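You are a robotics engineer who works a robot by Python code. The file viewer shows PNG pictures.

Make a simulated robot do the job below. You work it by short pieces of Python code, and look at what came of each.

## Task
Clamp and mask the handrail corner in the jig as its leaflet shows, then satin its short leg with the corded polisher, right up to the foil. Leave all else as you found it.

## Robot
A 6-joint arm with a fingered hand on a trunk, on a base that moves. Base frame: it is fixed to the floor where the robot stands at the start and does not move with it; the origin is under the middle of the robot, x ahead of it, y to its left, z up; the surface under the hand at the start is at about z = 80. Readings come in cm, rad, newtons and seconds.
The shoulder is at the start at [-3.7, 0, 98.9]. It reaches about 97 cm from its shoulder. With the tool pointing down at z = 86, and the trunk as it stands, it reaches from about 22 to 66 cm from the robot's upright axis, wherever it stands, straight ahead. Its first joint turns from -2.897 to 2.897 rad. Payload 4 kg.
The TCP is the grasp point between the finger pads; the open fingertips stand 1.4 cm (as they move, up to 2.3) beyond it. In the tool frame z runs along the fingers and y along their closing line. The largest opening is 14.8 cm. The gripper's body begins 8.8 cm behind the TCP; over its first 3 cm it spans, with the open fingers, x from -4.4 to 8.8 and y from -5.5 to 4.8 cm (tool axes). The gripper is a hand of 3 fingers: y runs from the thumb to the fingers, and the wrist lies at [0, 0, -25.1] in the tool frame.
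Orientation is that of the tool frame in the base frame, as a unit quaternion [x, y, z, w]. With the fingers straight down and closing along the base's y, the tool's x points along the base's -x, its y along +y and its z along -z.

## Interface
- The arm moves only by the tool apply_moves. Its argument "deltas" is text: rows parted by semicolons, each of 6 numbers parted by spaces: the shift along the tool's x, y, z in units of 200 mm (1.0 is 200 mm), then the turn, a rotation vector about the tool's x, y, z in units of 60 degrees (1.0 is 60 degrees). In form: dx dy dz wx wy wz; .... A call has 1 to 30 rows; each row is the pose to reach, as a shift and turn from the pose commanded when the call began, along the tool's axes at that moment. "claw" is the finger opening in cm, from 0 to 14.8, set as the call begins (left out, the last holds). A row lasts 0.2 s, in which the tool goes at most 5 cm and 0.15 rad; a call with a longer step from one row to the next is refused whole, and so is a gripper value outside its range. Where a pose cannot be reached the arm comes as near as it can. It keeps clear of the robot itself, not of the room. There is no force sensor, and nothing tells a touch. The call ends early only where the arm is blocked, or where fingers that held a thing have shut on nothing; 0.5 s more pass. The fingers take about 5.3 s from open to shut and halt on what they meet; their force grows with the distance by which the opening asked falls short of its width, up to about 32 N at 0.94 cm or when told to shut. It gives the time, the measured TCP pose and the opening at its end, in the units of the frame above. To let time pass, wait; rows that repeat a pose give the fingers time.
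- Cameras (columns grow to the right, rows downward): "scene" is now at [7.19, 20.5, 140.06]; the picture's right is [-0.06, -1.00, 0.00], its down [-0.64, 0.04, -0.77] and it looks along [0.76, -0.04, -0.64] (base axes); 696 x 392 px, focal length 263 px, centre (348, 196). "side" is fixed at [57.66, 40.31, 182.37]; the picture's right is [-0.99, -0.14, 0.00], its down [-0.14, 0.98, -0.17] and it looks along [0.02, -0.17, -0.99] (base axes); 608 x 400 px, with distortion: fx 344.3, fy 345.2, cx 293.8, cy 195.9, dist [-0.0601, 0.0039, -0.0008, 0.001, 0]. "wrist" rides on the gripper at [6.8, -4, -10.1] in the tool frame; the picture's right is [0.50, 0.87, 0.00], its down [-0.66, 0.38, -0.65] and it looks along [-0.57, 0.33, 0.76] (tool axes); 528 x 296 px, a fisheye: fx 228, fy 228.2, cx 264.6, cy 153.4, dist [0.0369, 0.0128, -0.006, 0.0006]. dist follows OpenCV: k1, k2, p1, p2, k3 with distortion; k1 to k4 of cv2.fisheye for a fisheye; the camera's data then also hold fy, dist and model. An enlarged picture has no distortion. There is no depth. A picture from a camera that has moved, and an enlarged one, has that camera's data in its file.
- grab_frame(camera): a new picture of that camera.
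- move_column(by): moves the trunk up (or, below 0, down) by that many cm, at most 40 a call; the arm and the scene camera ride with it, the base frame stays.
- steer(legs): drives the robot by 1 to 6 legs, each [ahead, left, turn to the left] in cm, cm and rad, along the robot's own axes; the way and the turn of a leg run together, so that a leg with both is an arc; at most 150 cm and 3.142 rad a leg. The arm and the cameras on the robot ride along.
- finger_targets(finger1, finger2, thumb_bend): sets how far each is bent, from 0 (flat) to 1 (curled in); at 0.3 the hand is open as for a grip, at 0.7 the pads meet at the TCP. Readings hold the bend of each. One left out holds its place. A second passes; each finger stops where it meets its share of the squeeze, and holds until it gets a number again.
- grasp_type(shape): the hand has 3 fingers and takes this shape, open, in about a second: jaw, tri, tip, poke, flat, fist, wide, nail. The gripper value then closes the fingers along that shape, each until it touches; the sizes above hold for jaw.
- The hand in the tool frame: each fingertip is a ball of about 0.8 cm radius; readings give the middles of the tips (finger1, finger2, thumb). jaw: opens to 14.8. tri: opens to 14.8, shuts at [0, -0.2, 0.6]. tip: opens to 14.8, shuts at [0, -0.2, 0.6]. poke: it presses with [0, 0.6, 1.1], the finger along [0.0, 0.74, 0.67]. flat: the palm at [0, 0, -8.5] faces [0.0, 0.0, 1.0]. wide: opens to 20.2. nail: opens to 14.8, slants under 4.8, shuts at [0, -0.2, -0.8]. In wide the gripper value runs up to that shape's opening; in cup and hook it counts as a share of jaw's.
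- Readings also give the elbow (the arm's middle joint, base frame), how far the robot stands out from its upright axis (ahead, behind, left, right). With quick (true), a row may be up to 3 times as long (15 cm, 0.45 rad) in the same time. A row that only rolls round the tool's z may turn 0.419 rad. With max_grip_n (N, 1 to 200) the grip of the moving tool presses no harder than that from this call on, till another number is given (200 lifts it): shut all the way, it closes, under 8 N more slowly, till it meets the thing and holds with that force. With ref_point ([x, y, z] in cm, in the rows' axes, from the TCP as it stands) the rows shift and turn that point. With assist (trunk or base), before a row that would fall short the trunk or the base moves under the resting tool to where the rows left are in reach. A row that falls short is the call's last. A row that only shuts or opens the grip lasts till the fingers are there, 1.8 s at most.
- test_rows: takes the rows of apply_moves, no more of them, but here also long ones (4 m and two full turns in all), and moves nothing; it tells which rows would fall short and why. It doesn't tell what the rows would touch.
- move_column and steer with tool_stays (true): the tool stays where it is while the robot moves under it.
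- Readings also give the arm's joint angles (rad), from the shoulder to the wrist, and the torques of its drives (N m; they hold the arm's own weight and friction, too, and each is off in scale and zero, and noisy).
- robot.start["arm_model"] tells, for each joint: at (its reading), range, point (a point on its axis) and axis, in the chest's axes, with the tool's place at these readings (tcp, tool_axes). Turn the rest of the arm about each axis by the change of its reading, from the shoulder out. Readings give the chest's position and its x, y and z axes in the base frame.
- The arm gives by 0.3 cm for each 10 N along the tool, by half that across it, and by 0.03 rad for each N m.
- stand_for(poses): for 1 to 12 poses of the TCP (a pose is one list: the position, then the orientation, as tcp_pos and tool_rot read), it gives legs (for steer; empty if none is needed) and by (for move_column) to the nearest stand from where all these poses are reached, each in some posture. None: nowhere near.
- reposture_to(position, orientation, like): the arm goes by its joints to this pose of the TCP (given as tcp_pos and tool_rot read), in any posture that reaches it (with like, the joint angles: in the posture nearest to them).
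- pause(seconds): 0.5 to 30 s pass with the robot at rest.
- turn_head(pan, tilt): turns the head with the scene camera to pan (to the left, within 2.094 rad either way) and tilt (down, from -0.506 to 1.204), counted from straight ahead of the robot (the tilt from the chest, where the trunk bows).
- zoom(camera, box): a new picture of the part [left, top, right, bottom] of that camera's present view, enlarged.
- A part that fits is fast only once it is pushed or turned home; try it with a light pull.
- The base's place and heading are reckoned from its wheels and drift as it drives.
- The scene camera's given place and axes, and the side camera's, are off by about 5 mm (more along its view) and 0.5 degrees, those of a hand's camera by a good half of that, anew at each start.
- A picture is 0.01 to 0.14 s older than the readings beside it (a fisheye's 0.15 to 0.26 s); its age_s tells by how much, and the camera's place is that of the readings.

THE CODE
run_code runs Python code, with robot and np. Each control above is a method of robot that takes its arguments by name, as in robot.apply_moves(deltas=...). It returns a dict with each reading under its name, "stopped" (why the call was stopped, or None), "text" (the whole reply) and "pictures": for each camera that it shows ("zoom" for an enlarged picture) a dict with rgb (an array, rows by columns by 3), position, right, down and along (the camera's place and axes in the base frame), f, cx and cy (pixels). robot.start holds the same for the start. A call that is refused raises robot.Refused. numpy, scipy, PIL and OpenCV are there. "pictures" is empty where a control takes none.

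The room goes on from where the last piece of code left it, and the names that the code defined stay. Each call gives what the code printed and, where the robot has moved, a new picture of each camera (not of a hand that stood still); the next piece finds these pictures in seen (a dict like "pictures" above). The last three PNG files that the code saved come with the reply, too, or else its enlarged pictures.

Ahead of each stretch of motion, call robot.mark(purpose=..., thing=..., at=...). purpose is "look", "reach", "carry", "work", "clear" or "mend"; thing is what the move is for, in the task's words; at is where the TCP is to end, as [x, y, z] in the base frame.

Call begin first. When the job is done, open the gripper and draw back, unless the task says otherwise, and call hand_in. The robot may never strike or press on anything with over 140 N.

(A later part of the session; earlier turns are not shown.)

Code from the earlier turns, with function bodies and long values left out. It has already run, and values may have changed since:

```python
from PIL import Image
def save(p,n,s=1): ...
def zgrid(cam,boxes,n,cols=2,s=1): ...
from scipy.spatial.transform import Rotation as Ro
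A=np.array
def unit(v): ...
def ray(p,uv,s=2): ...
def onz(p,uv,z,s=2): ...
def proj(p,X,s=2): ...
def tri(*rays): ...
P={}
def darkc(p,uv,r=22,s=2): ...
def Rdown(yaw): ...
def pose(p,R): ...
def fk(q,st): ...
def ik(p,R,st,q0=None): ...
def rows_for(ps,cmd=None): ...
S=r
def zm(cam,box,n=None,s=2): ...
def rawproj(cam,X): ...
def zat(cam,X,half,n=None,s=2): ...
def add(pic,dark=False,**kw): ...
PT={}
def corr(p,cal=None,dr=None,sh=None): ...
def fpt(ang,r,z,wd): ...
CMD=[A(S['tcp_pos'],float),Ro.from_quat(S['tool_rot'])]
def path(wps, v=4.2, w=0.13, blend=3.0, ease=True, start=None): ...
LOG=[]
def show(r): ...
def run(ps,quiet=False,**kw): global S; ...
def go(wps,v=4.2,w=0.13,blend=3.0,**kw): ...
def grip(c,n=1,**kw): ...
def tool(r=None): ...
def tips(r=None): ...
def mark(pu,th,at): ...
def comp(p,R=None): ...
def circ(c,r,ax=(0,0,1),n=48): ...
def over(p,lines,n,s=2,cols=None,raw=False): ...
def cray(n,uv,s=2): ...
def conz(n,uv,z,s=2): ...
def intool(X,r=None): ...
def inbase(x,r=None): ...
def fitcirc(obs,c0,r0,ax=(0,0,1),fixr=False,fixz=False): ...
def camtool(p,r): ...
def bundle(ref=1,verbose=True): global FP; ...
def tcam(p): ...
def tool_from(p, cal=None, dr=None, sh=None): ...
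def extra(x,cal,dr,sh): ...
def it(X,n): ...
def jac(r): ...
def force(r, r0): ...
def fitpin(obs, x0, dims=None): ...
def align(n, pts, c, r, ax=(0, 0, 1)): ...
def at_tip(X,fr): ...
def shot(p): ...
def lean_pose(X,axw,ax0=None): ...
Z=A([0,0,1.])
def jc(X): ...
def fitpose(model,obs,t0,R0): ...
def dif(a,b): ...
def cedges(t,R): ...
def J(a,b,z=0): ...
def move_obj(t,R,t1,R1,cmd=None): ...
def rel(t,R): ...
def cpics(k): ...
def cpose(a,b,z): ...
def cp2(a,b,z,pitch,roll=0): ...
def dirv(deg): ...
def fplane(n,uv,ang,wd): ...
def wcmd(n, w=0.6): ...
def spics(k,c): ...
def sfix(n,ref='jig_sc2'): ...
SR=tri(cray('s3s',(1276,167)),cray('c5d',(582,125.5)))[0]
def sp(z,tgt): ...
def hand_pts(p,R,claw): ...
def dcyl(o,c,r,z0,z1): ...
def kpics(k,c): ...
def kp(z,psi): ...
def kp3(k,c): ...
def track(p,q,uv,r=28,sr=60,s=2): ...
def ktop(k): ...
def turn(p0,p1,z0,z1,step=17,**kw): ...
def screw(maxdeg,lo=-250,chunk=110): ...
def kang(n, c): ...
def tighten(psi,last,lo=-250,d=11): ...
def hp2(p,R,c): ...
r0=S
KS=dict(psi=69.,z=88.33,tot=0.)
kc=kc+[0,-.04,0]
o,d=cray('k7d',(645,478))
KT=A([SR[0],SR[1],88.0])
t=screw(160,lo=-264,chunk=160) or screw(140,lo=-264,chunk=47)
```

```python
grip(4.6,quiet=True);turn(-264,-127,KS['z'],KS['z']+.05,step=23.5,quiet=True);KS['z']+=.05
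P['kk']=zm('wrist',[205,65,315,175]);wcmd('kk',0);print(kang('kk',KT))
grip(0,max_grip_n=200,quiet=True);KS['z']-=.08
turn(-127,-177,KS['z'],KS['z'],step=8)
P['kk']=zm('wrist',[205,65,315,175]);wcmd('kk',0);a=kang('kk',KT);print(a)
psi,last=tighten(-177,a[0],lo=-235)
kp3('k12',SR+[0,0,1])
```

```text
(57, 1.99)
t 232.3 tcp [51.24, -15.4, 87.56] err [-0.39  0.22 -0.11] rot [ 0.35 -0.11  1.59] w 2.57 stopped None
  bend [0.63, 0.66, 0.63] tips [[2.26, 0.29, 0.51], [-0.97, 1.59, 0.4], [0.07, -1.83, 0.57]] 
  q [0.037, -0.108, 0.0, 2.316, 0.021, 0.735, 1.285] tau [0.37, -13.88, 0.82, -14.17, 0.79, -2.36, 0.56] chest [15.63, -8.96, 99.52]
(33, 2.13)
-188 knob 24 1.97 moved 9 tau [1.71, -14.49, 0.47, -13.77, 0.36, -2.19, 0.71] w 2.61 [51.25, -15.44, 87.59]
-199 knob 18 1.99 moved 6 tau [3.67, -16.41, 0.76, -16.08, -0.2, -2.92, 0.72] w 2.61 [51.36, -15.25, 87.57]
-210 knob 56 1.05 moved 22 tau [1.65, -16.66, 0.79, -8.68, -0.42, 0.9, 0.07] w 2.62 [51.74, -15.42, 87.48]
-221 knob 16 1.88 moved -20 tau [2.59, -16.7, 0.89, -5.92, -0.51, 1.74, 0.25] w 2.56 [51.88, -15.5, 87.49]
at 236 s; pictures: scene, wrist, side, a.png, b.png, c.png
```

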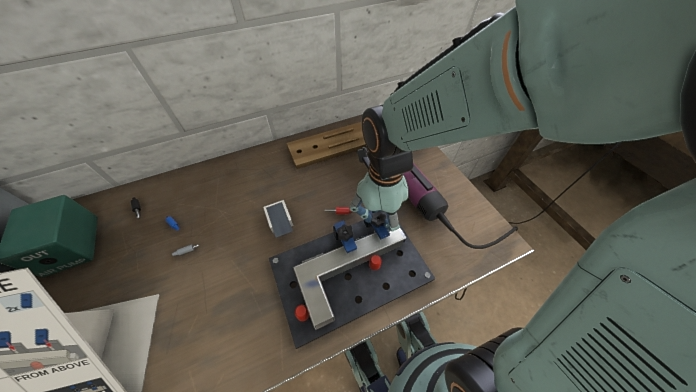

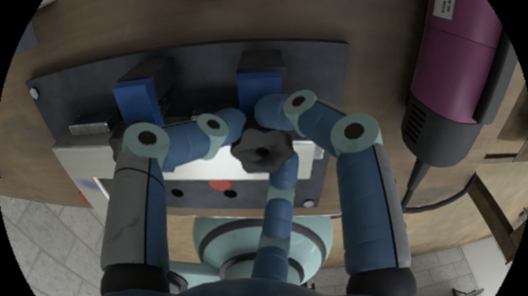

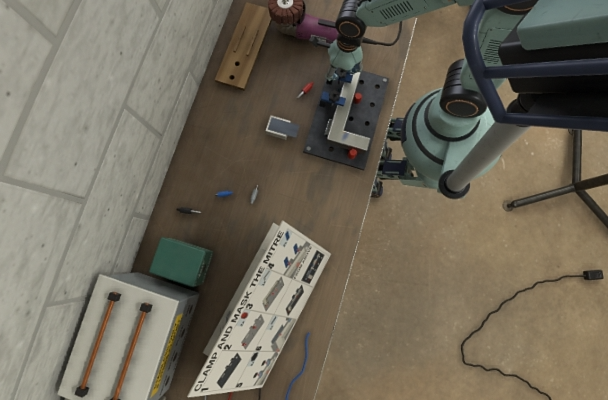

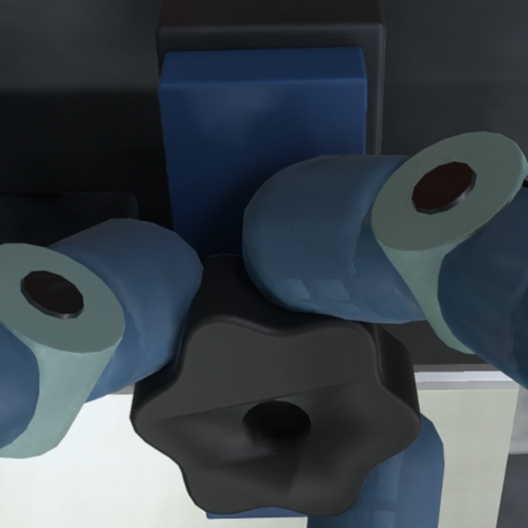

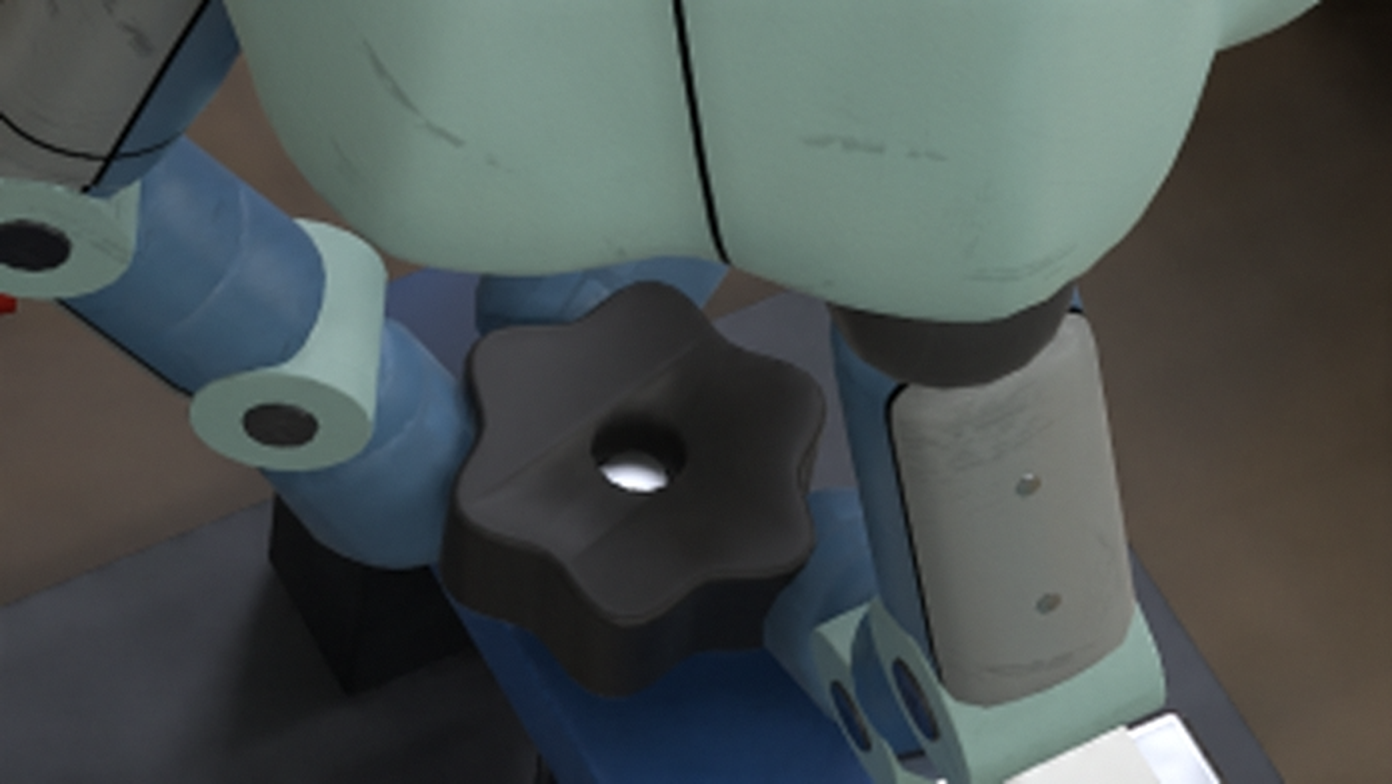

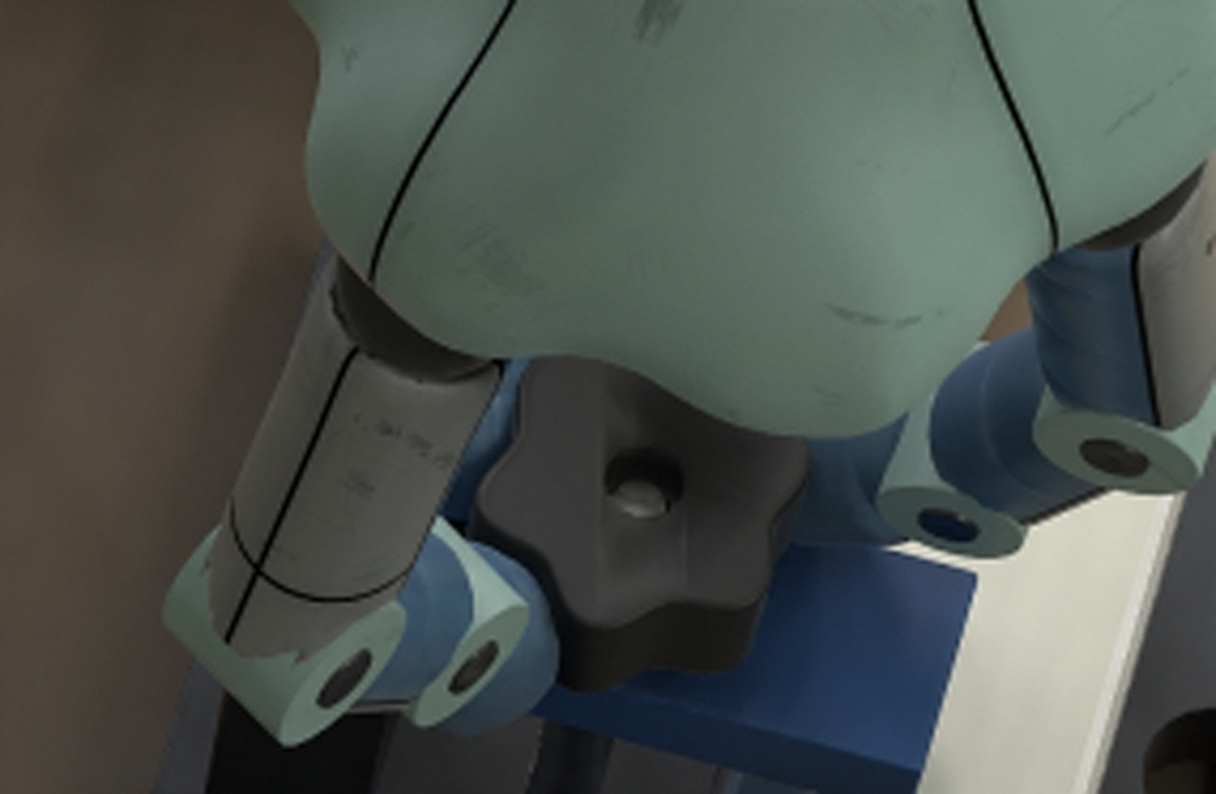

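```python
mark('clear','second star knob',CMD[0]+[0,0,5])
grip(4.6,quiet=True)
P['kk']=zm('wrist',[205,65,315,175]);wcmd('kk',0);print(kang('kk',KT))
P['polw5']=zm('wrist',[390,0,510,220]);wcmd('polw5')
fF=(PT['fFL']+PT['fFR'])/2;fB=(PT['fBL']+PT['fBR'])/2;fu=unit((fB-fF)*[1,1,0]);print(np.linalg.norm(fB-fF),np.linalg.norm(PT['fFL']-PT['fFR']),np.degrees(np.arctan2(fu[1],fu[0])))
print('overhang',[(conz('cor_side',uv,82.93)-fF)@fu for uv in((1081,179),(1036,320))])
fa=np.degrees(np.arctan2(fu[1],fu[0]));Rg=Rdown(fa+150-360)
g=fF+.45*fu;g[2]=83.5
mark('reach','foil',g)
go([(CMD[0]+[0,0,5],CMD[1]),(g+[-1.5,-3,8.5],Rg),(g+[0,0,3],Rg)],claw=6.2,v=3.5)
P['f1']=zm('wrist',[160,0,370,210],'a.png');wcmd('f1');P['f1s']=zat('scene',fF+fu*3,6,'b.png');sfix('f1s')
P['k1d']=zm('side',[300,55,390,170],'c.png')
```

```text
(19, 2.18)
8.992568918134115 4.078647182724264 -8.89216397378665
overhang [np.float64(3.1233497029839983), np.float64(3.101725258668234)]
t 239.9 tcp [62.7, 3.22, 86.53] err [0.02 0.16 0.03] rot [-0.11  0.04  0.1 ] w 6.14 stopped None
  bend [0.53, 0.53, 0.53] tips [[3.35, 1.9, 0.59], [-3.42, 2.1, 0.56], [-0.01, -3.87, 0.64]] 
  q [-0.468, 0.209, 0.0, 1.922, -0.124, 0.836, 2.634] tau [-0.79, -22.02, 0.6, -8.77, -0.05, 0.11, 0.01] chest [15.76, -8.87, 99.52]
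at 240 s; pictures: scene, wrist, side, a.png, b.png, c.png
```

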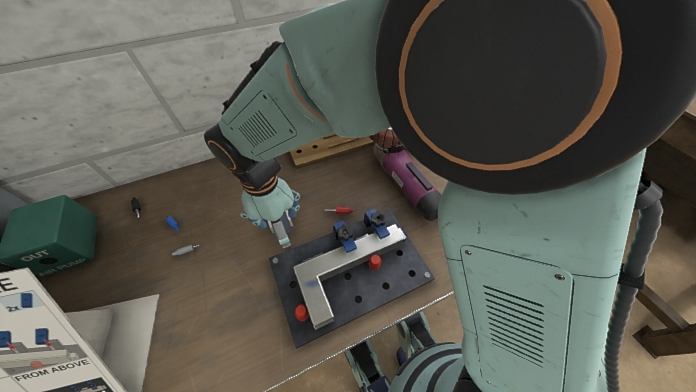

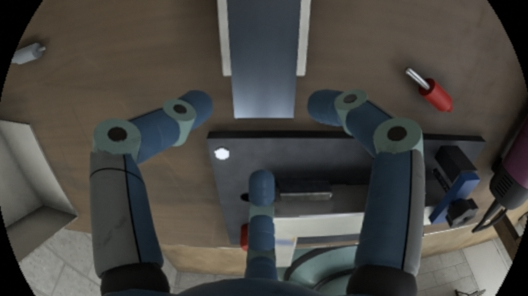

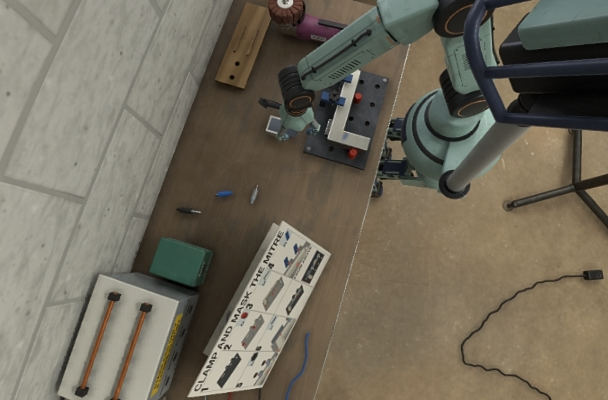

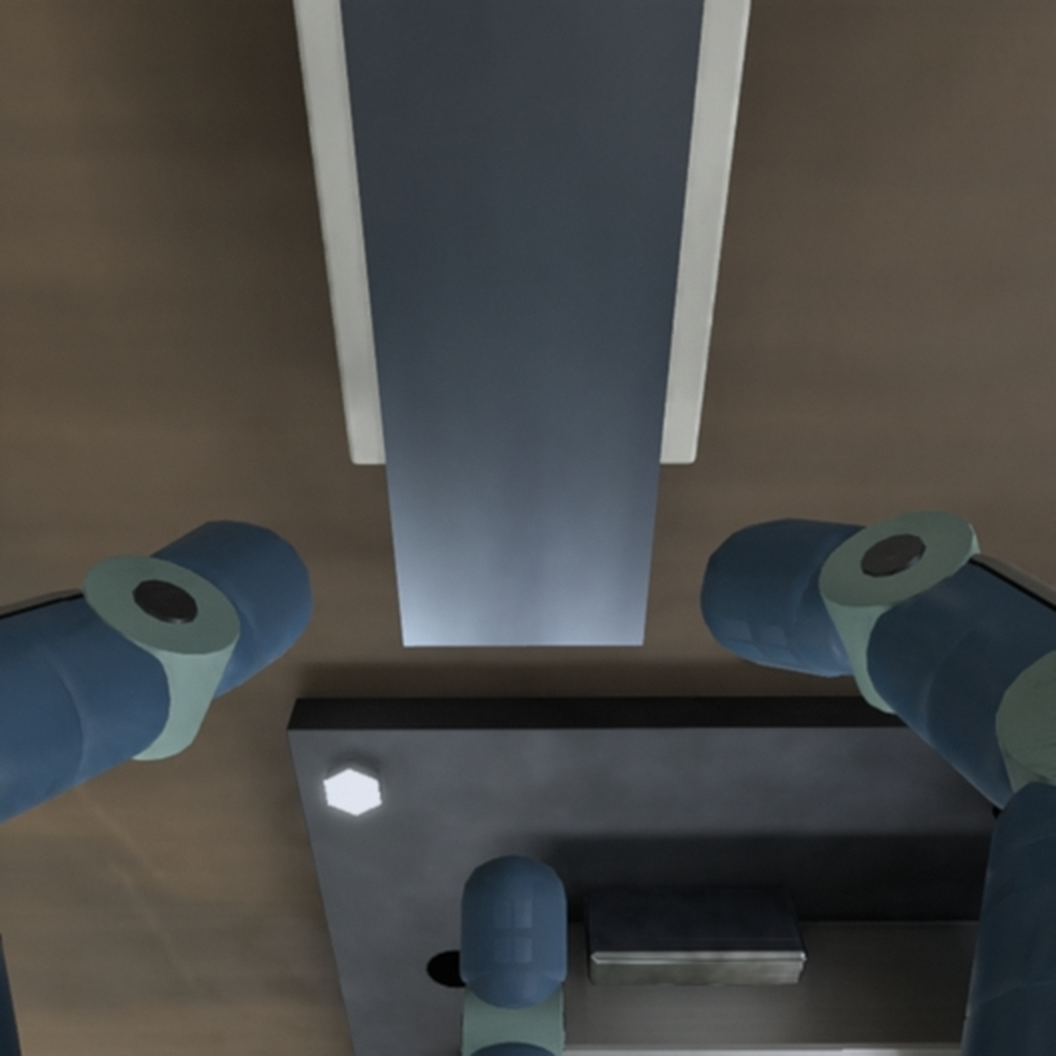

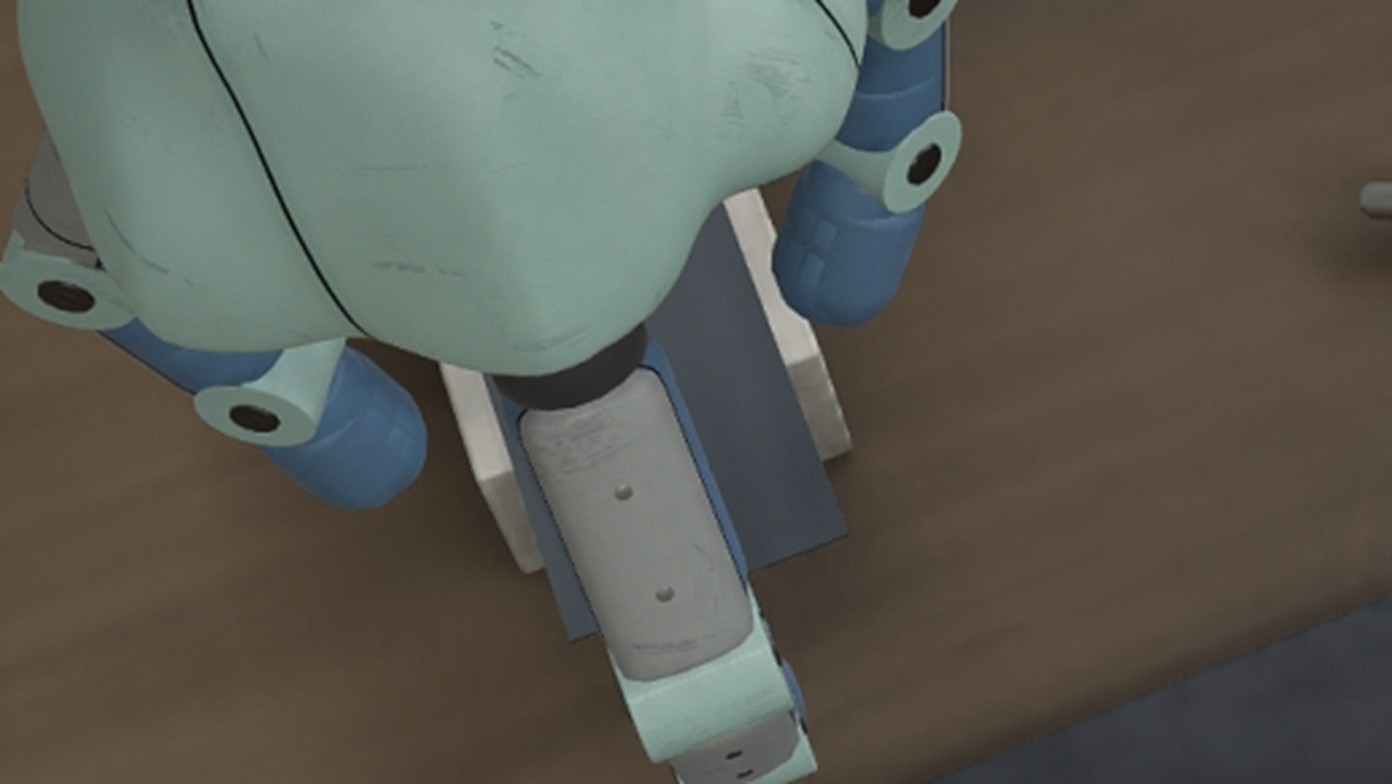

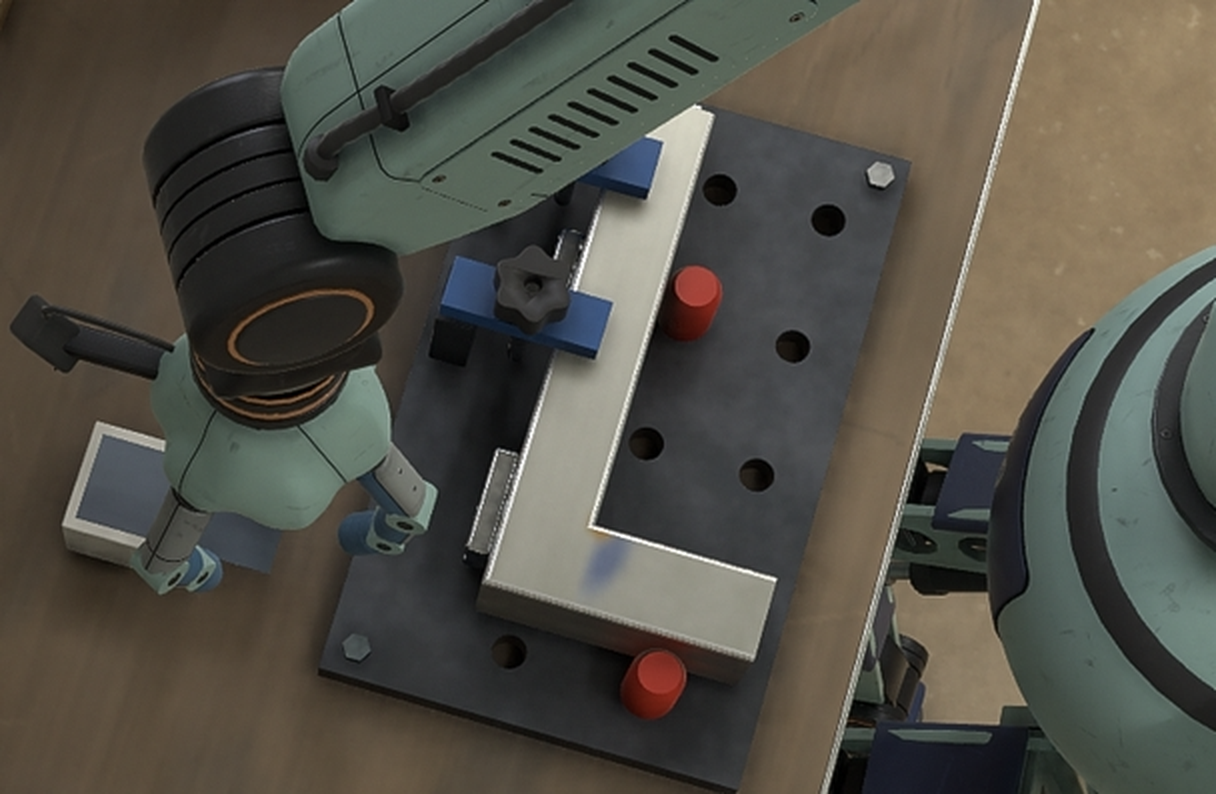

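```python
import inspect
print([k for k in P])
save(P['f1'],'a.png',2)
save(robot.grab_frame(camera='scene')['pictures']['scene'],'b.png',2)
save(robot.grab_frame(camera='side')['pictures']['side'],'c.png',2)
```

```text
['jig_side', 'jig_scene', 'jig_wrist', 'cor_scene', 'cor_side', 'tray_side', 'pol_side', 'pol_scene', 'rob', 'b', 'sock', 'pol_sc2', 'jig_sc2', 'w1a', 'w1b', 'cor_sc2', 'wf', 'sf', 'wf2', 'w2', 'tray_sc', 'w2b', 'h1', 'h1s', 'h2', 'h2w', 'h2s', 'h3', 'h3s', 'h4', 'h4s', 'h4c', 'h5', 'h6', 'h6s', 'h7', 'h7s', 'w3', 'jig_sc3', 'w3b', 'j4', 'pol_sc3', 'c1', 'c1s', 'c2', 'c2s', 'c2d', 'c3', 'c3s', 'c3d', 'c4', 'c4s', 'c4d', 'c5', 'c5s', 'c5d', 'e1', 'e2', 'c6', 'c6s', 'c6d', 'c7', 'c7s', 'c7d', 'pol_side2', 'pol_w', 's1', 's1s', 's2', 's2s', 's3', 's3s', 's3d', 's4', 's4s', 's1d', 'polw2', 's2d', 'polw3', 'polw4', 'k1', 'k1d', 'k2', 'k2s', 'k2d', 'k3', 'k3s', 'k3d', 'k4', 'k4s', 'k4d', 'k5', 'k5s', 'k5d', 'k6', 'k6s', 'k6d', 'k7', 'k7s', 'k7d', 'k8', 'k8s', 'k8d', 'k9', 'k9s', 'k9d', 'k10', 'k10s', 'k10d', 'k11', 'k11s', 'k11d', 'k12', 'k12s', 'k12d', 'kk', 'k1s', 'polw5', 'f1', 'f1s']
at 240 s; pictures: a.png, b.png, c.png
```

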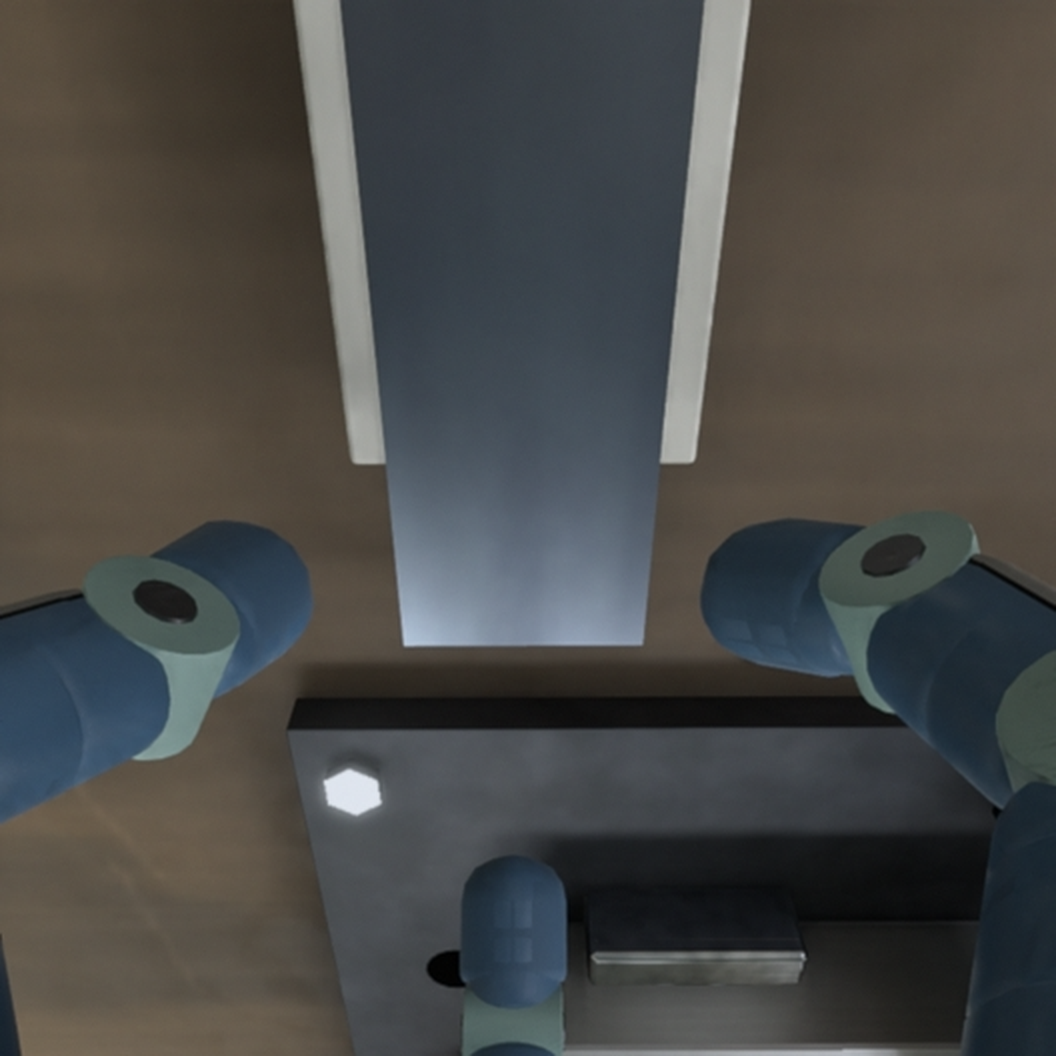

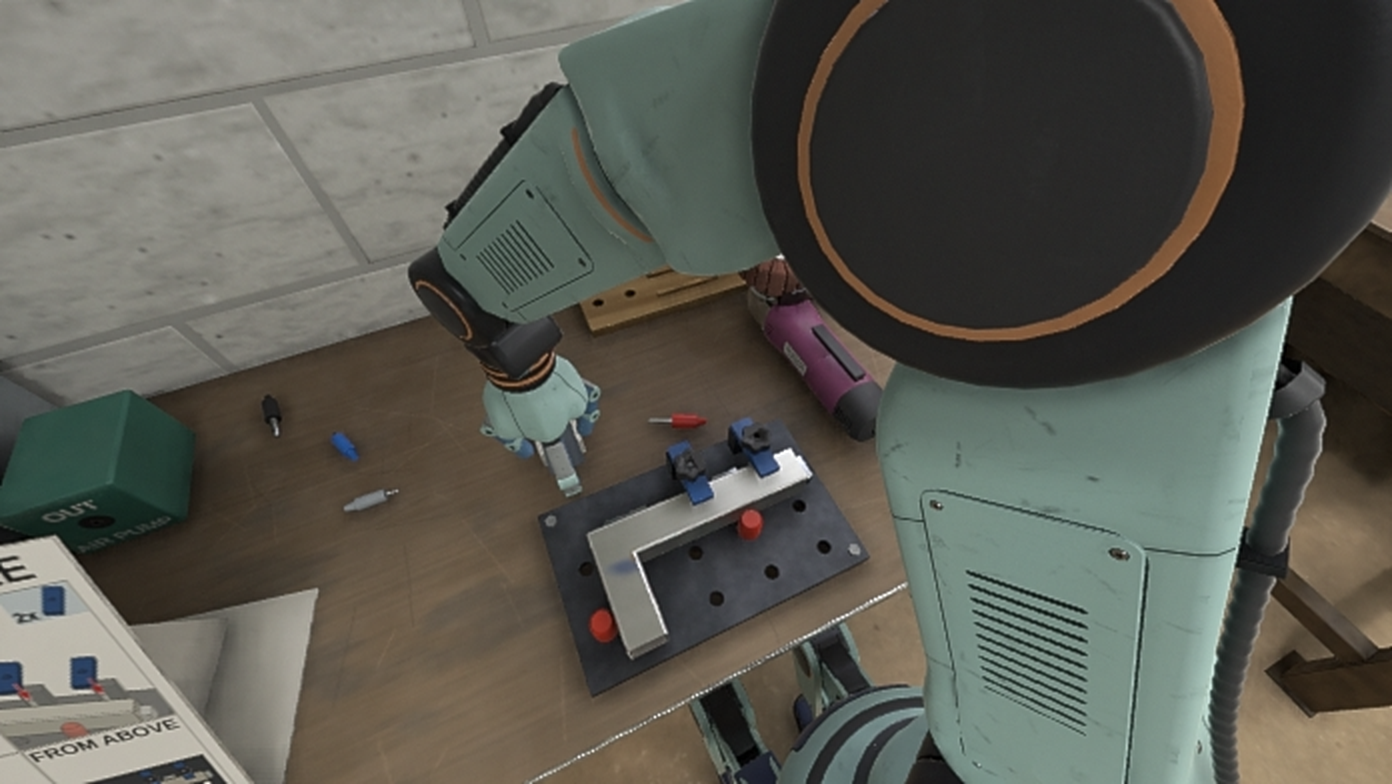

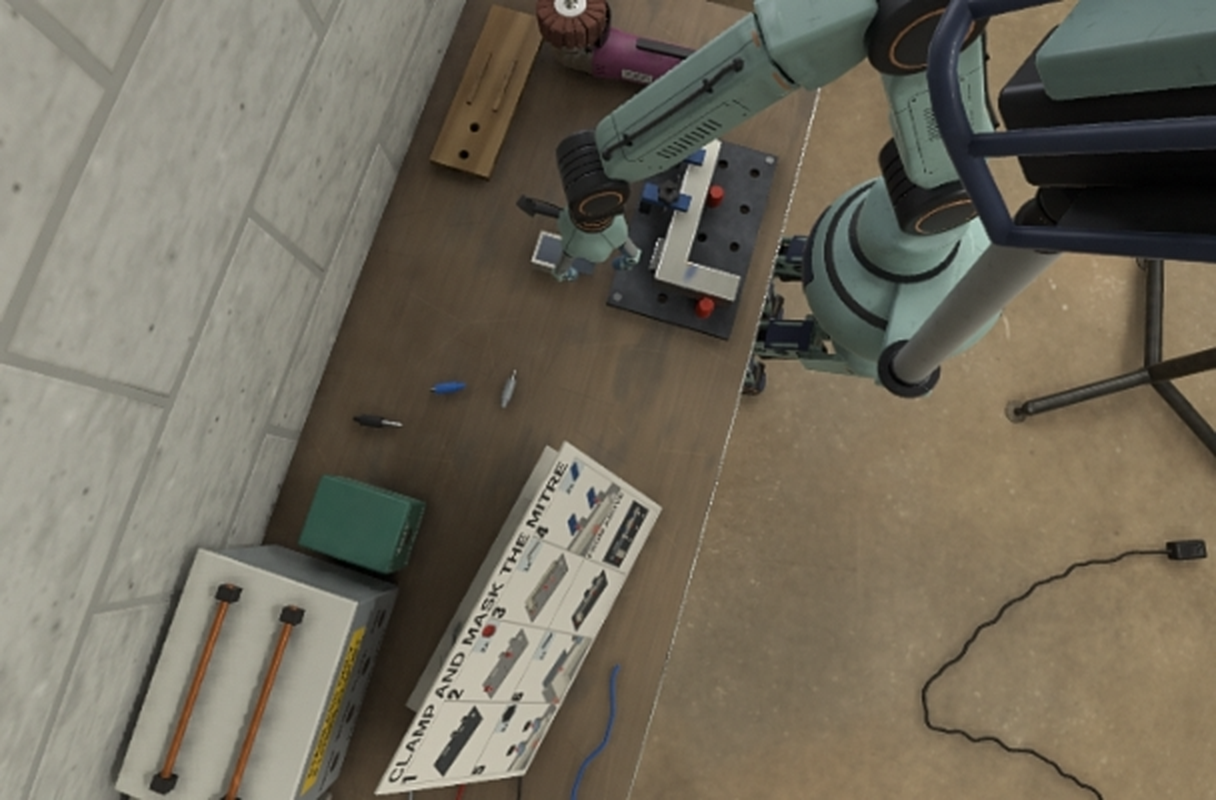

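```python
p=zm('side',[258,305,312,359],None);im=Image.fromarray(p['rgb']).rotate(-62,Image.BICUBIC,expand=True);im=im.resize((im.width*2//1,im.height*2//1),Image.LANCZOS);im.save('a.png');print(im.size)
n='f1'
for k,uv,z in[('fFL',(404,646),83.0),('fFR',(644,646),83.0),('bFL',(352,463),82.93),('bFR',(695,461),82.93)]: print(k,conz(n,uv,z))
Rg=CMD[1]
for c in (6.2,4.96,4.5):
    print(c,[np.round(Rg.apply(fpt(a,c/2+.8,.6,0))+g,2) for a in(30,150,270)])
print(tips())
```

```text
(1272, 1450)
fFL [62.48  5.02 83.  ]
fFR [61.84  0.94 83.  ]
bFL [65.67  5.05 82.93]
bFR [64.92 -0.04 82.93]
6.2 [array([64.09, -0.58, 82.9 ]), array([58.83,  3.66, 82.9 ]), array([65.13,  6.1 , 82.9 ])]
4.96 [array([63.87,  0.  , 82.9 ]), array([59.44,  3.57, 82.9 ]), array([64.74,  5.61, 82.9 ])]
4.5 [array([63.78,  0.22, 82.9 ]), array([59.67,  3.53, 82.9 ]), array([64.6 ,  5.43, 82.9 ])]
[[64.12 -0.36 85.95]
 [58.72  3.72 85.97]
 [65.12  6.24 85.88]]
at 240 s; pictures: a.png
```

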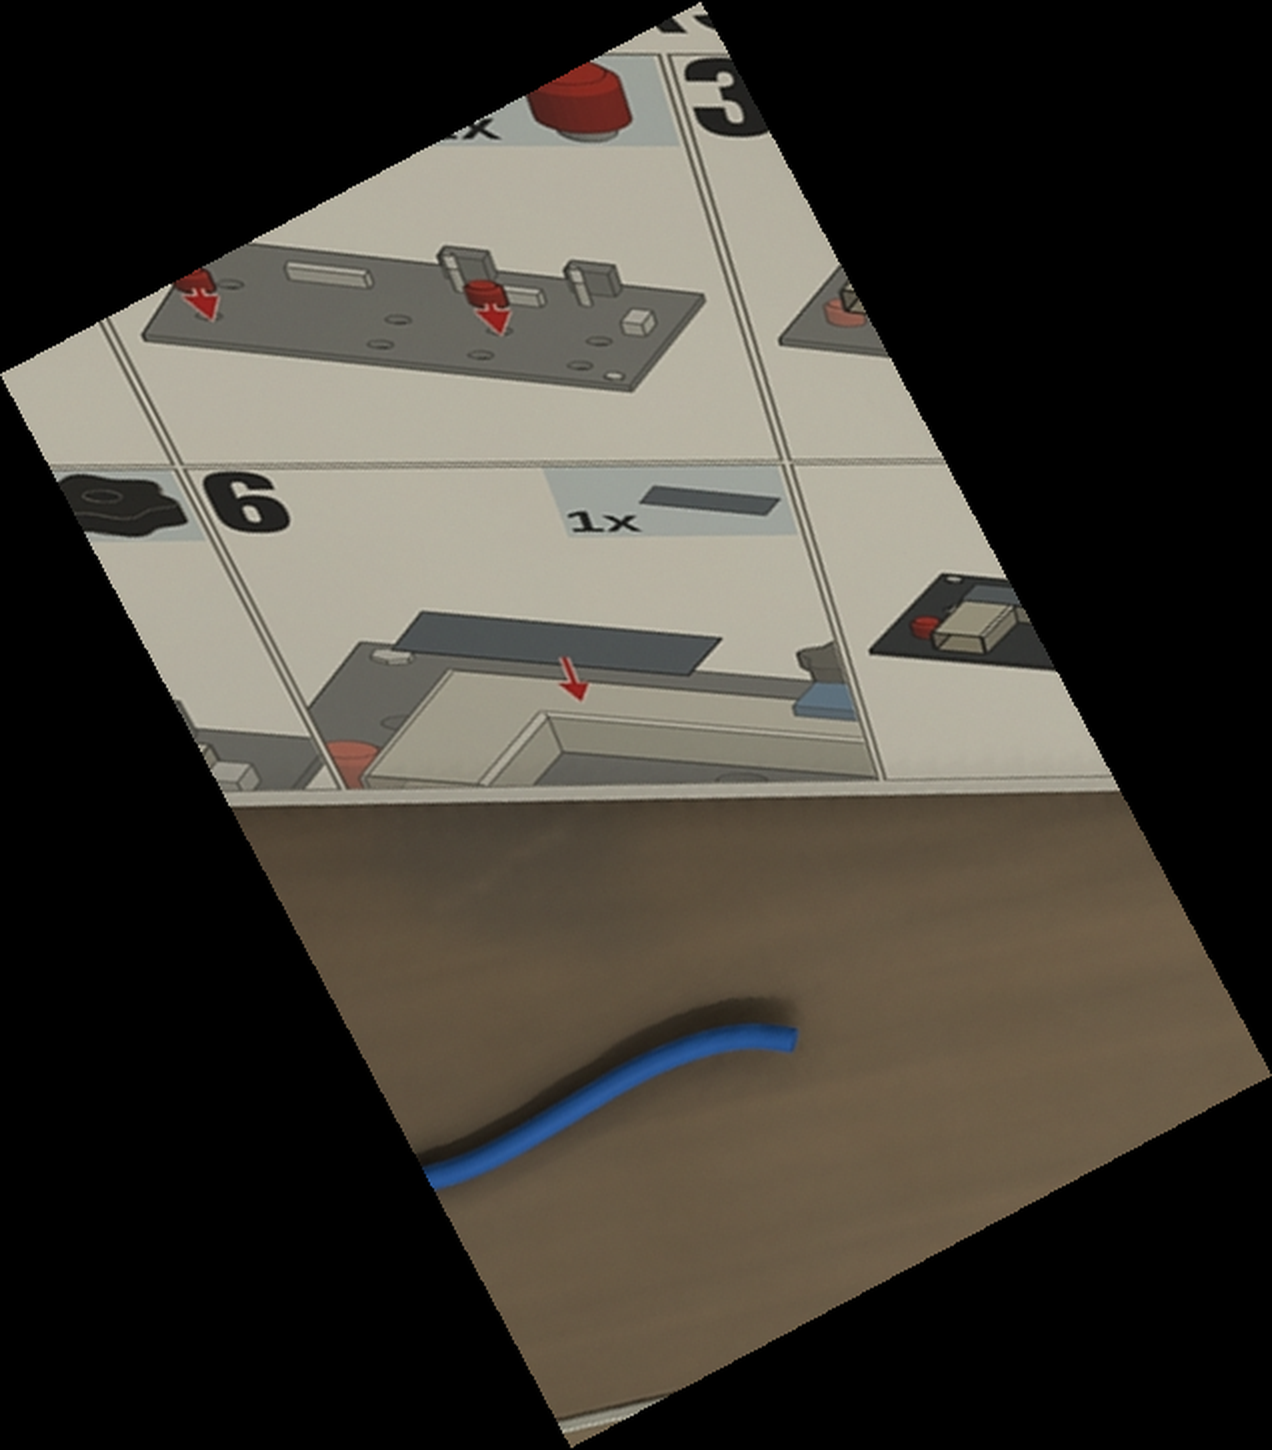

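```python
last=None
for r in LOG:
    b=tuple(r['bend'])
    if b!=last:
        ft=A(r['fingertips']);print(r['time_s'],r['gripper_width'],b,np.round(np.hypot(ft[:,0],ft[:,1]),2),np.round(np.degrees(np.arctan2(ft[:,1],ft[:,0])),0),np.round(ft[:,2],2),np.round(r['tcp_pos'],1))
    last=b
```

```text
6.5 3.92 (0.59, 0.59, 0.6) [2.74 2.69 2.75] [ 31. 150. -90.] [0.63 0.58 0.57] [ 84.2 -17.1  88.8]
9.5 2.2 (0.64, 0.66, 0.64) [1.88 1.68 1.77] [ 32. 151. -91.] [0.62 0.52 0.65] [ 85.  -17.6  84. ]
16.0 2.52 (0.67, 0.66, 0.63) [1.59 1.78 1.88] [ 31. 157. -88.] [0.25 0.41 0.48] [45.2  7.8 84.1]
17.3 2.32 (0.66, 0.66, 0.63) [1.65 1.79 1.88] [ 33. 158. -88.] [0.4  0.44 0.48] [45.2  7.8 85.9]
20.6 2.39 (0.67, 0.66, 0.63) [1.65 1.64 1.88] [ 33. 155. -88.] [0.4  0.44 0.48] [45.2  7.7 83.2]
21.5 2.29 (0.67, 0.66, 0.64) [1.57 1.64 2.06] [ 32. 155. -93.] [0.36 0.44 0.63] [45.   7.6 83.5]
22.4 2.3 (0.67, 0.66, 0.63) [1.57 1.64 1.92] [ 32. 155. -92.] [0.36 0.44 0.59] [45.   7.6 83.4]
23.4 3.87 (0.6, 0.59, 0.6) [2.68 2.73 2.81] [ 30. 152. -91.] [0.64 0.62 0.75] [45.1  7.7 82.9]
27.2 3.9 (0.6, 0.6, 0.59) [2.77 2.72 2.81] [ 30. 150. -91.] [0.57 0.61 0.75] [ 85.8 -12.7  87.5]
29.8 1.95 (0.66, 0.64, 0.65) [1.45 2.03 1.72] [ 31. 149. -90.] [0.61 0.52 0.59] [ 85.5 -12.5  83.9]
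30.9 2.03 (0.67, 0.64, 0.65) [1.53 2.03 1.68] [ 27. 149. -90.] [0.46 0.52 0.51] [ 85.5 -12.5  86. ]
37.6 2.01 (0.66, 0.65, 0.65) [1.51 1.87 1.72] [ 26. 146. -90.] [0.52 0.5  0.65] [ 45.2 -10.6  83.4]
38.8 3.82 (0.6, 0.59, 0.6) [2.76 2.82 2.75] [ 32. 149. -89.] [0.53 0.54 0.64] [ 45.4 -10.6  83.2]
43.3 7.39 (0.5, 0.5, 0.5) [4.52 4.54 4.61] [ 31. 149. -90.] [0.58 0.61 0.57] [81.2 14.2 86.7]
47.7 4.19 (0.73, 0.54, 0.6) [1.31 3.62 1.95] [-29. 143. -89.] [-0.27  0.65  0.03] [81.2 14.1 82.6]
49.2 4.07 (0.75, 0.54, 0.6) [1.26 3.62 1.7 ] [-40. 143. -90.] [-0.44  0.65  0.01] [81.2 14.3 85.1]
53.9 4.19 (0.75, 0.53, 0.61) [0.91 4.08 1.7 ] [-41. 153. -90.] [-0.32  0.8   0.01] [48.2 -3.9 91.1]
56.8 4.08 (0.74, 0.53, 0.61) [0.96 3.98 1.52] [-36. 152. -90.] [-0.41  0.69 -0.03] [48.  -4.  87.6]
62.3 6.64 (0.52, 0.52, 0.52) [4.15 4.14 4.11] [ 29. 150. -90.] [0.55 0.68 0.57] [48.6 -4.1 83.5]
67.2 4.32 (0.58, 0.58, 0.59) [3.   2.99 3.05] [ 32. 150. -90.] [0.6  0.67 0.58] [ 85.3 -22.4  86.8]
69.8 2.71 (0.63, 0.63, 0.63) [2.19 2.07 1.96] [ 30. 149. -91.] [0.47 0.43 0.5 ] [ 85.4 -22.4  83.6]
71.2 2.53 (0.63, 0.65, 0.63) [2.14 1.82 2.01] [ 31. 151. -89.] [0.65 0.43 0.59] [ 85.4 -22.4  86.6]
74.3 2.52 (0.64, 0.65, 0.63) [2.12 1.88 2.01] [ 28. 151. -89.] [0.41 0.48 0.59] [54.9 -7.9 89.6]
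78.7 4.27 (0.59, 0.59, 0.58) [2.89 2.92 2.86] [ 29. 151. -90.] [0.63 0.63 0.6 ] [55.2 -8.1 86.1]
83.0 3.83 (0.6, 0.6, 0.59) [2.6  2.62 2.75] [ 29. 151. -90.] [0.51 0.48 0.59] [ 82.9 -37.6  86. ]
85.8 2.77 (0.64, 0.66, 0.63) [1.94 1.67 1.95] [ 35. 151. -89.] [0.5  0.32 0.54] [ 82.9 -37.5  83. ]
87.3 2.74 (0.64, 0.67, 0.63) [1.95 1.49 1.95] [ 32. 151. -89.] [0.53 0.3  0.54] [ 82.8 -37.6  85.6]
92.0 2.77 (0.64, 0.66, 0.63) [1.86 1.78 1.95] [ 28. 151. -89.] [0.41 0.32 0.54] [ 54.3 -15.8  89.8]
95.6 4.32 (0.59, 0.59, 0.58) [2.8  2.87 2.98] [ 31. 151. -90.] [0.59 0.41 0.56] [ 54.1 -15.7  86.6]
99.0 4.32 (0.59, 0.58, 0.58) [2.8  2.93 2.98] [ 31. 149. -90.] [0.59 0.58 0.56] [ 87.5 -15.1  86.8]
101.9 2.74 (0.63, 0.64, 0.63) [2.04 1.94 1.92] [ 29. 148. -90.] [0.54 0.51 0.52] [ 87.6 -15.   83.4]
110.4 2.82 (0.64, 0.64, 0.62) [1.94 1.94 1.98] [ 31. 150. -89.] [0.42 0.5  0.5 ] [53.  -7.7 88.2]
113.6 2.81 (0.64, 0.64, 0.63) [2.13 1.94 1.98] [ 28. 150. -89.] [0.41 0.5  0.5 ] [52.7 -7.7 88.2]
114.7 4.87 (0.58, 0.58, 0.57) [3.12 3.17 3.1 ] [ 29. 149. -89.] [0.47 0.62 0.4 ] [52.7 -7.5 88.1]
120.1 2.55 (0.63, 0.64, 0.63) [2.09 1.89 1.98] [ 30. 147. -89.] [0.6  0.66 0.53] [52.9 -7.5 88. ]
121.8 2.59 (0.63, 0.64, 0.62) [2.09 1.95 2.12] [ 30. 151. -89.] [0.6  0.52 0.5 ] [53.  -7.7 87.9]
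123.3 2.54 (0.64, 0.64, 0.63) [1.9  1.86 2.02] [ 30. 151. -91.] [0.57 0.62 0.53] [52.7 -7.7 87.9]
125.7 4.78 (0.57, 0.57, 0.57) [3.13 3.11 3.05] [ 31. 148. -91.] [0.63 0.61 0.46] [52.9 -7.6 87.9]
128.7 4.81 (0.58, 0.57, 0.57) [3.13 3.07 3.05] [ 31. 151. -91.] [0.63 0.49 0.46] [52.8 -7.6 87.9]
130.3 2.48 (0.63, 0.64, 0.63) [1.93 1.99 2.07] [ 32. 150. -88.] [0.65 0.66 0.68] [52.9 -7.6 87.8]
131.8 2.5 (0.64, 0.64, 0.63) [1.93 1.91 2.02] [ 32. 153. -91.] [0.65 0.62 0.47] [52.9 -7.6 87.9]
135.9 4.62 (0.57, 0.57, 0.57) [3.08 3.13 3.09] [ 28. 149. -89.] [0.56 0.56 0.65] [52.9 -7.6 87.8]
140.3 2.87 (0.64, 0.64, 0.62) [2.02 1.9  2.01] [ 29. 151. -89.] [0.48 0.51 0.52] [52.9 -7.6 87.7]
144.7 2.8 (0.64, 0.64, 0.63) [2.14 1.9  1.89] [ 27. 151. -89.] [0.51 0.51 0.49] [53.  -7.6 87.7]
145.8 4.62 (0.57, 0.58, 0.58) [3.09 3.16 3.09] [ 31. 150. -90.] [0.64 0.55 0.62] [52.9 -7.6 87.8]
148.9 4.69 (0.58, 0.58, 0.58) [3.09 3.16 3.09] [ 31. 150. -90.] [0.64 0.55 0.62] [53.  -7.6 87.8]
150.8 2.59 (0.63, 0.64, 0.63) [2.1  1.96 1.89] [ 32. 150. -90.] [0.52 0.48 0.56] [52.9 -7.6 87.7]
151.9 2.59 (0.64, 0.64, 0.63) [2.07 1.98 1.89] [ 31. 150. -90.] [0.53 0.47 0.56] [53.  -7.7 87.7]
155.9 2.55 (0.63, 0.66, 0.63) [2.34 1.77 1.88] [ 10. 128. -89.] [0.57 0.41 0.46] [52.8 -7.2 87.7]
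156.5 2.62 (0.63, 0.64, 0.63) [2.12 2.02 1.88] [ 25. 147. -89.] [0.56 0.52 0.46] [52.9 -7.6 87.6]
157.5 4.84 (0.58, 0.58, 0.57) [3.1  3.08 3.04] [ 29. 149. -91.] [0.52 0.47 0.57] [52.9 -7.6 87.7]
160.2 2.74 (0.64, 0.64, 0.62) [1.99 2.1  1.96] [ 29. 151. -91.] [0.57 0.58 0.45] [52.8 -7.7 87.6]
161.3 2.64 (0.63, 0.66, 0.62) [2.2  1.83 1.96] [ 12. 128. -91.] [0.49 0.47 0.45] [52.6 -7.6 87.6]
162.2 2.64 (0.63, 0.65, 0.62) [2.14 1.83 1.96] [ 12. 130. -91.] [0.47 0.55 0.45] [52.7 -7.6 87.7]
164.9 2.62 (0.63, 0.66, 0.62) [2.32 1.94 1.96] [  9. 120. -91.] [0.54 0.39 0.45] [52.7 -7.2 87.7]
166.2 4.41 (0.58, 0.58, 0.58) [2.96 2.99 3.02] [ 30. 149. -90.] [0.64 0.6  0.62] [53.  -7.6 87.7]
173.1 2.77 (0.64, 0.64, 0.62) [2.02 1.97 2.08] [ 30. 150. -90.] [0.67 0.49 0.51] [ 79.1 -32.4  83.7]
187.9 4.66 (0.57, 0.58, 0.58) [3.13 3.15 3.03] [ 30. 148. -89.] [0.56 0.64 0.64] [ 51.6 -15.5  88.2]
192.7 2.63 (0.64, 0.64, 0.63) [1.98 2.01 1.99] [ 30. 150. -91.] [0.59 0.51 0.46] [ 51.7 -15.6  88. ]
197.1 4.75 (0.57, 0.58, 0.57) [3.15 3.09 3.06] [ 30. 149. -89.] [0.66 0.59 0.59] [ 51.6 -15.6  88. ]
200.2 4.75 (0.57, 0.57, 0.57) [3.15 3.09 3.06] [ 30. 149. -89.] [0.66 0.59 0.59] [ 51.6 -15.6  88. ]
201.9 2.64 (0.64, 0.64, 0.63) [1.93 2.12 2.03] [ 31. 151. -91.] [0.64 0.51 0.51] [ 51.6 -15.6  88. ]
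206.6 4.83 (0.57, 0.58, 0.57) [3.13 3.19 3.06] [ 31. 150. -90.] [0.57 0.51 0.58] [ 51.6 -15.6  88. ]
209.7 4.82 (0.58, 0.58, 0.57) [3.13 3.19 3.06] [ 31. 150. -90.] [0.57 0.51 0.58] [ 51.6 -15.5  87.9]
211.6 2.73 (0.64, 0.64, 0.63) [1.97 2.06 1.97] [ 30. 151. -90.] [0.52 0.51 0.52] [ 51.6 -15.6  87.8]
216.2 4.84 (0.58, 0.58, 0.57) [3.12 3.01 3.14] [ 30. 149. -90.] [0.61 0.5  0.47] [ 51.6 -15.4  87.9]
219.4 4.57 (0.58, 0.57, 0.58) [3.12 3.13 3.08] [ 30. 150. -91.] [0.61 0.55 0.69] [ 51.5 -15.6  87.8]
220.9 2.55 (0.64, 0.64, 0.63) [2.07 2.01 1.96] [ 34. 151. -90.] [0.54 0.44 0.52] [ 51.7 -15.7  87.7]
226.0 2.47 (0.63, 0.66, 0.63) [2.32 1.74 1.96] [ 17. 131. -90.] [0.61 0.51 0.52] [ 51.7 -15.2  87.7]
227.2 4.7 (0.57, 0.57, 0.57) [3.14 3.12 3.13] [ 29. 149. -91.] [0.47 0.64 0.67] [ 51.5 -15.5  87.7]
228.9 4.69 (0.58, 0.57, 0.57) [3.14 3.12 3.13] [ 29. 149. -91.] [0.47 0.64 0.67] [ 51.6 -15.4  87.7]
230.4 2.56 (0.64, 0.64, 0.63) [1.98 1.97 1.85] [ 32. 148. -90.] [0.51 0.49 0.48] [ 51.6 -15.4  87.7]
232.3 2.57 (0.63, 0.66, 0.63) [2.28 1.86 1.83] [  7. 121. -88.] [0.51 0.4  0.57] [ 51.2 -15.4  87.6]
234.1 2.61 (0.63, 0.67, 0.63) [2.49 1.79 1.83] [  2. 112. -88.] [0.5  0.38 0.57] [ 51.4 -15.2  87.6]
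235.0 2.62 (0.68, 0.65, 0.63) [1.67 2.11 1.8 ] [ -7. 118. -89.] [0.33 0.37 0.37] [ 51.7 -15.4  87.5]
235.9 2.56 (0.69, 0.66, 0.63) [1.7  2.22 1.74] [-14. 109. -90.] [0.31 0.3  0.33] [ 51.9 -15.5  87.5]
237.2 4.62 (0.57, 0.58, 0.58) [3.12 3.15 3.09] [ 29. 149. -90.] [0.62 0.59 0.64] [ 51.6 -15.6  87.6]
239.9 6.14 (0.53, 0.53, 0.53) [3.85 4.01 3.87] [ 30. 148. -90.] [0.59 0.56 0.64] [62.7  3.2 86.5]
at 240 s; pictures: none, as the robot has not moved
```

```python
fu=unit(A([fu[0],fu[1],0]));fv=np.cross(Z,fu)
Rt=Ro.from_rotvec(fv*np.radians(20))*Rg
mp=(fpt(30,3.28,.6,0)+fpt(270,3.28,.6,0))/2
fF2=A([62.2,3.02,83.03])
gp=fF2+2.0*fu-Rt.apply(mp)
print(gp,ik(gp,Rt,S))
for c in(6.2,4.96,.3): print(c,[np.round([(X-fF2)@fu,(X-fF2)@fv,(X-fF2)[2]],2) for X in [Rt.apply(fpt(a,c/2+.8,.6,0))+gp for a in(30,150,270)]])
ps=path([(gp,Rt)],v=1.5,w=.08)
print(robot.test_rows(deltas=rows_for(ps))['text'])
assert Rt.apply(fpt(150,3,.6,0))[2]>Rt.apply(mp)[2]
mark('reach','foil',gp)
run(ps)
P['f2']=zat('wrist',fF2+2.5*fu,5.5,'a.png');wcmd('f2')
P['f2d']=zat('side',fF2+3*fu,9,'b.png')
print(tips())
```

```text
[62.86  2.92 84.15] (array([-0.38,  0.43,  0.  ,  1.65,  0.06,  1.2 ,  2.45]), 0.0)
6.2 [array([ 2.29, -3.38, -0.11]), array([-3.21, -0.  ,  1.89]), array([ 2.29,  3.38, -0.11])]
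4.96 [array([ 2.  , -2.84,  0.  ]), array([-2.62, -0.  ,  1.68]), array([2.  , 2.84, 0.  ])]
0.3 [array([ 0.91, -0.82,  0.4 ]), array([-0.43, -0.  ,  0.89]), array([0.91, 0.82, 0.4 ])]
every row is in reach
fingertips at the last pose, as now bent (base frame): [[63.9, -0.6, 82.9], [58.9, 3.6, 84.9], [64.9, 6.1, 82.9]]
t 241.6 tcp [62.71, 3.25, 84.18] err [-0.15  0.33  0.03] rot [ 0.04 -0.22  0.1 ] w 6.16 stopped None
  bend [0.53, 0.53, 0.53] tips [[3.35, 1.9, 0.59], [-3.42, 2.1, 0.56], [-0.01, -3.87, 0.64]] 
  q [-0.386, 0.429, 0.0, 1.656, 0.058, 1.189, 2.452] tau [-0.45, -26.68, 0.7, -8.66, 0.19, 0.52, -0.08] chest [15.77, -8.88, 99.52]
[[63.82 -0.28 82.96]
 [58.78  3.75 85.01]
 [64.8   6.32 82.93]]
at 242 s; pictures: scene, wrist, side, a.png, b.png
```

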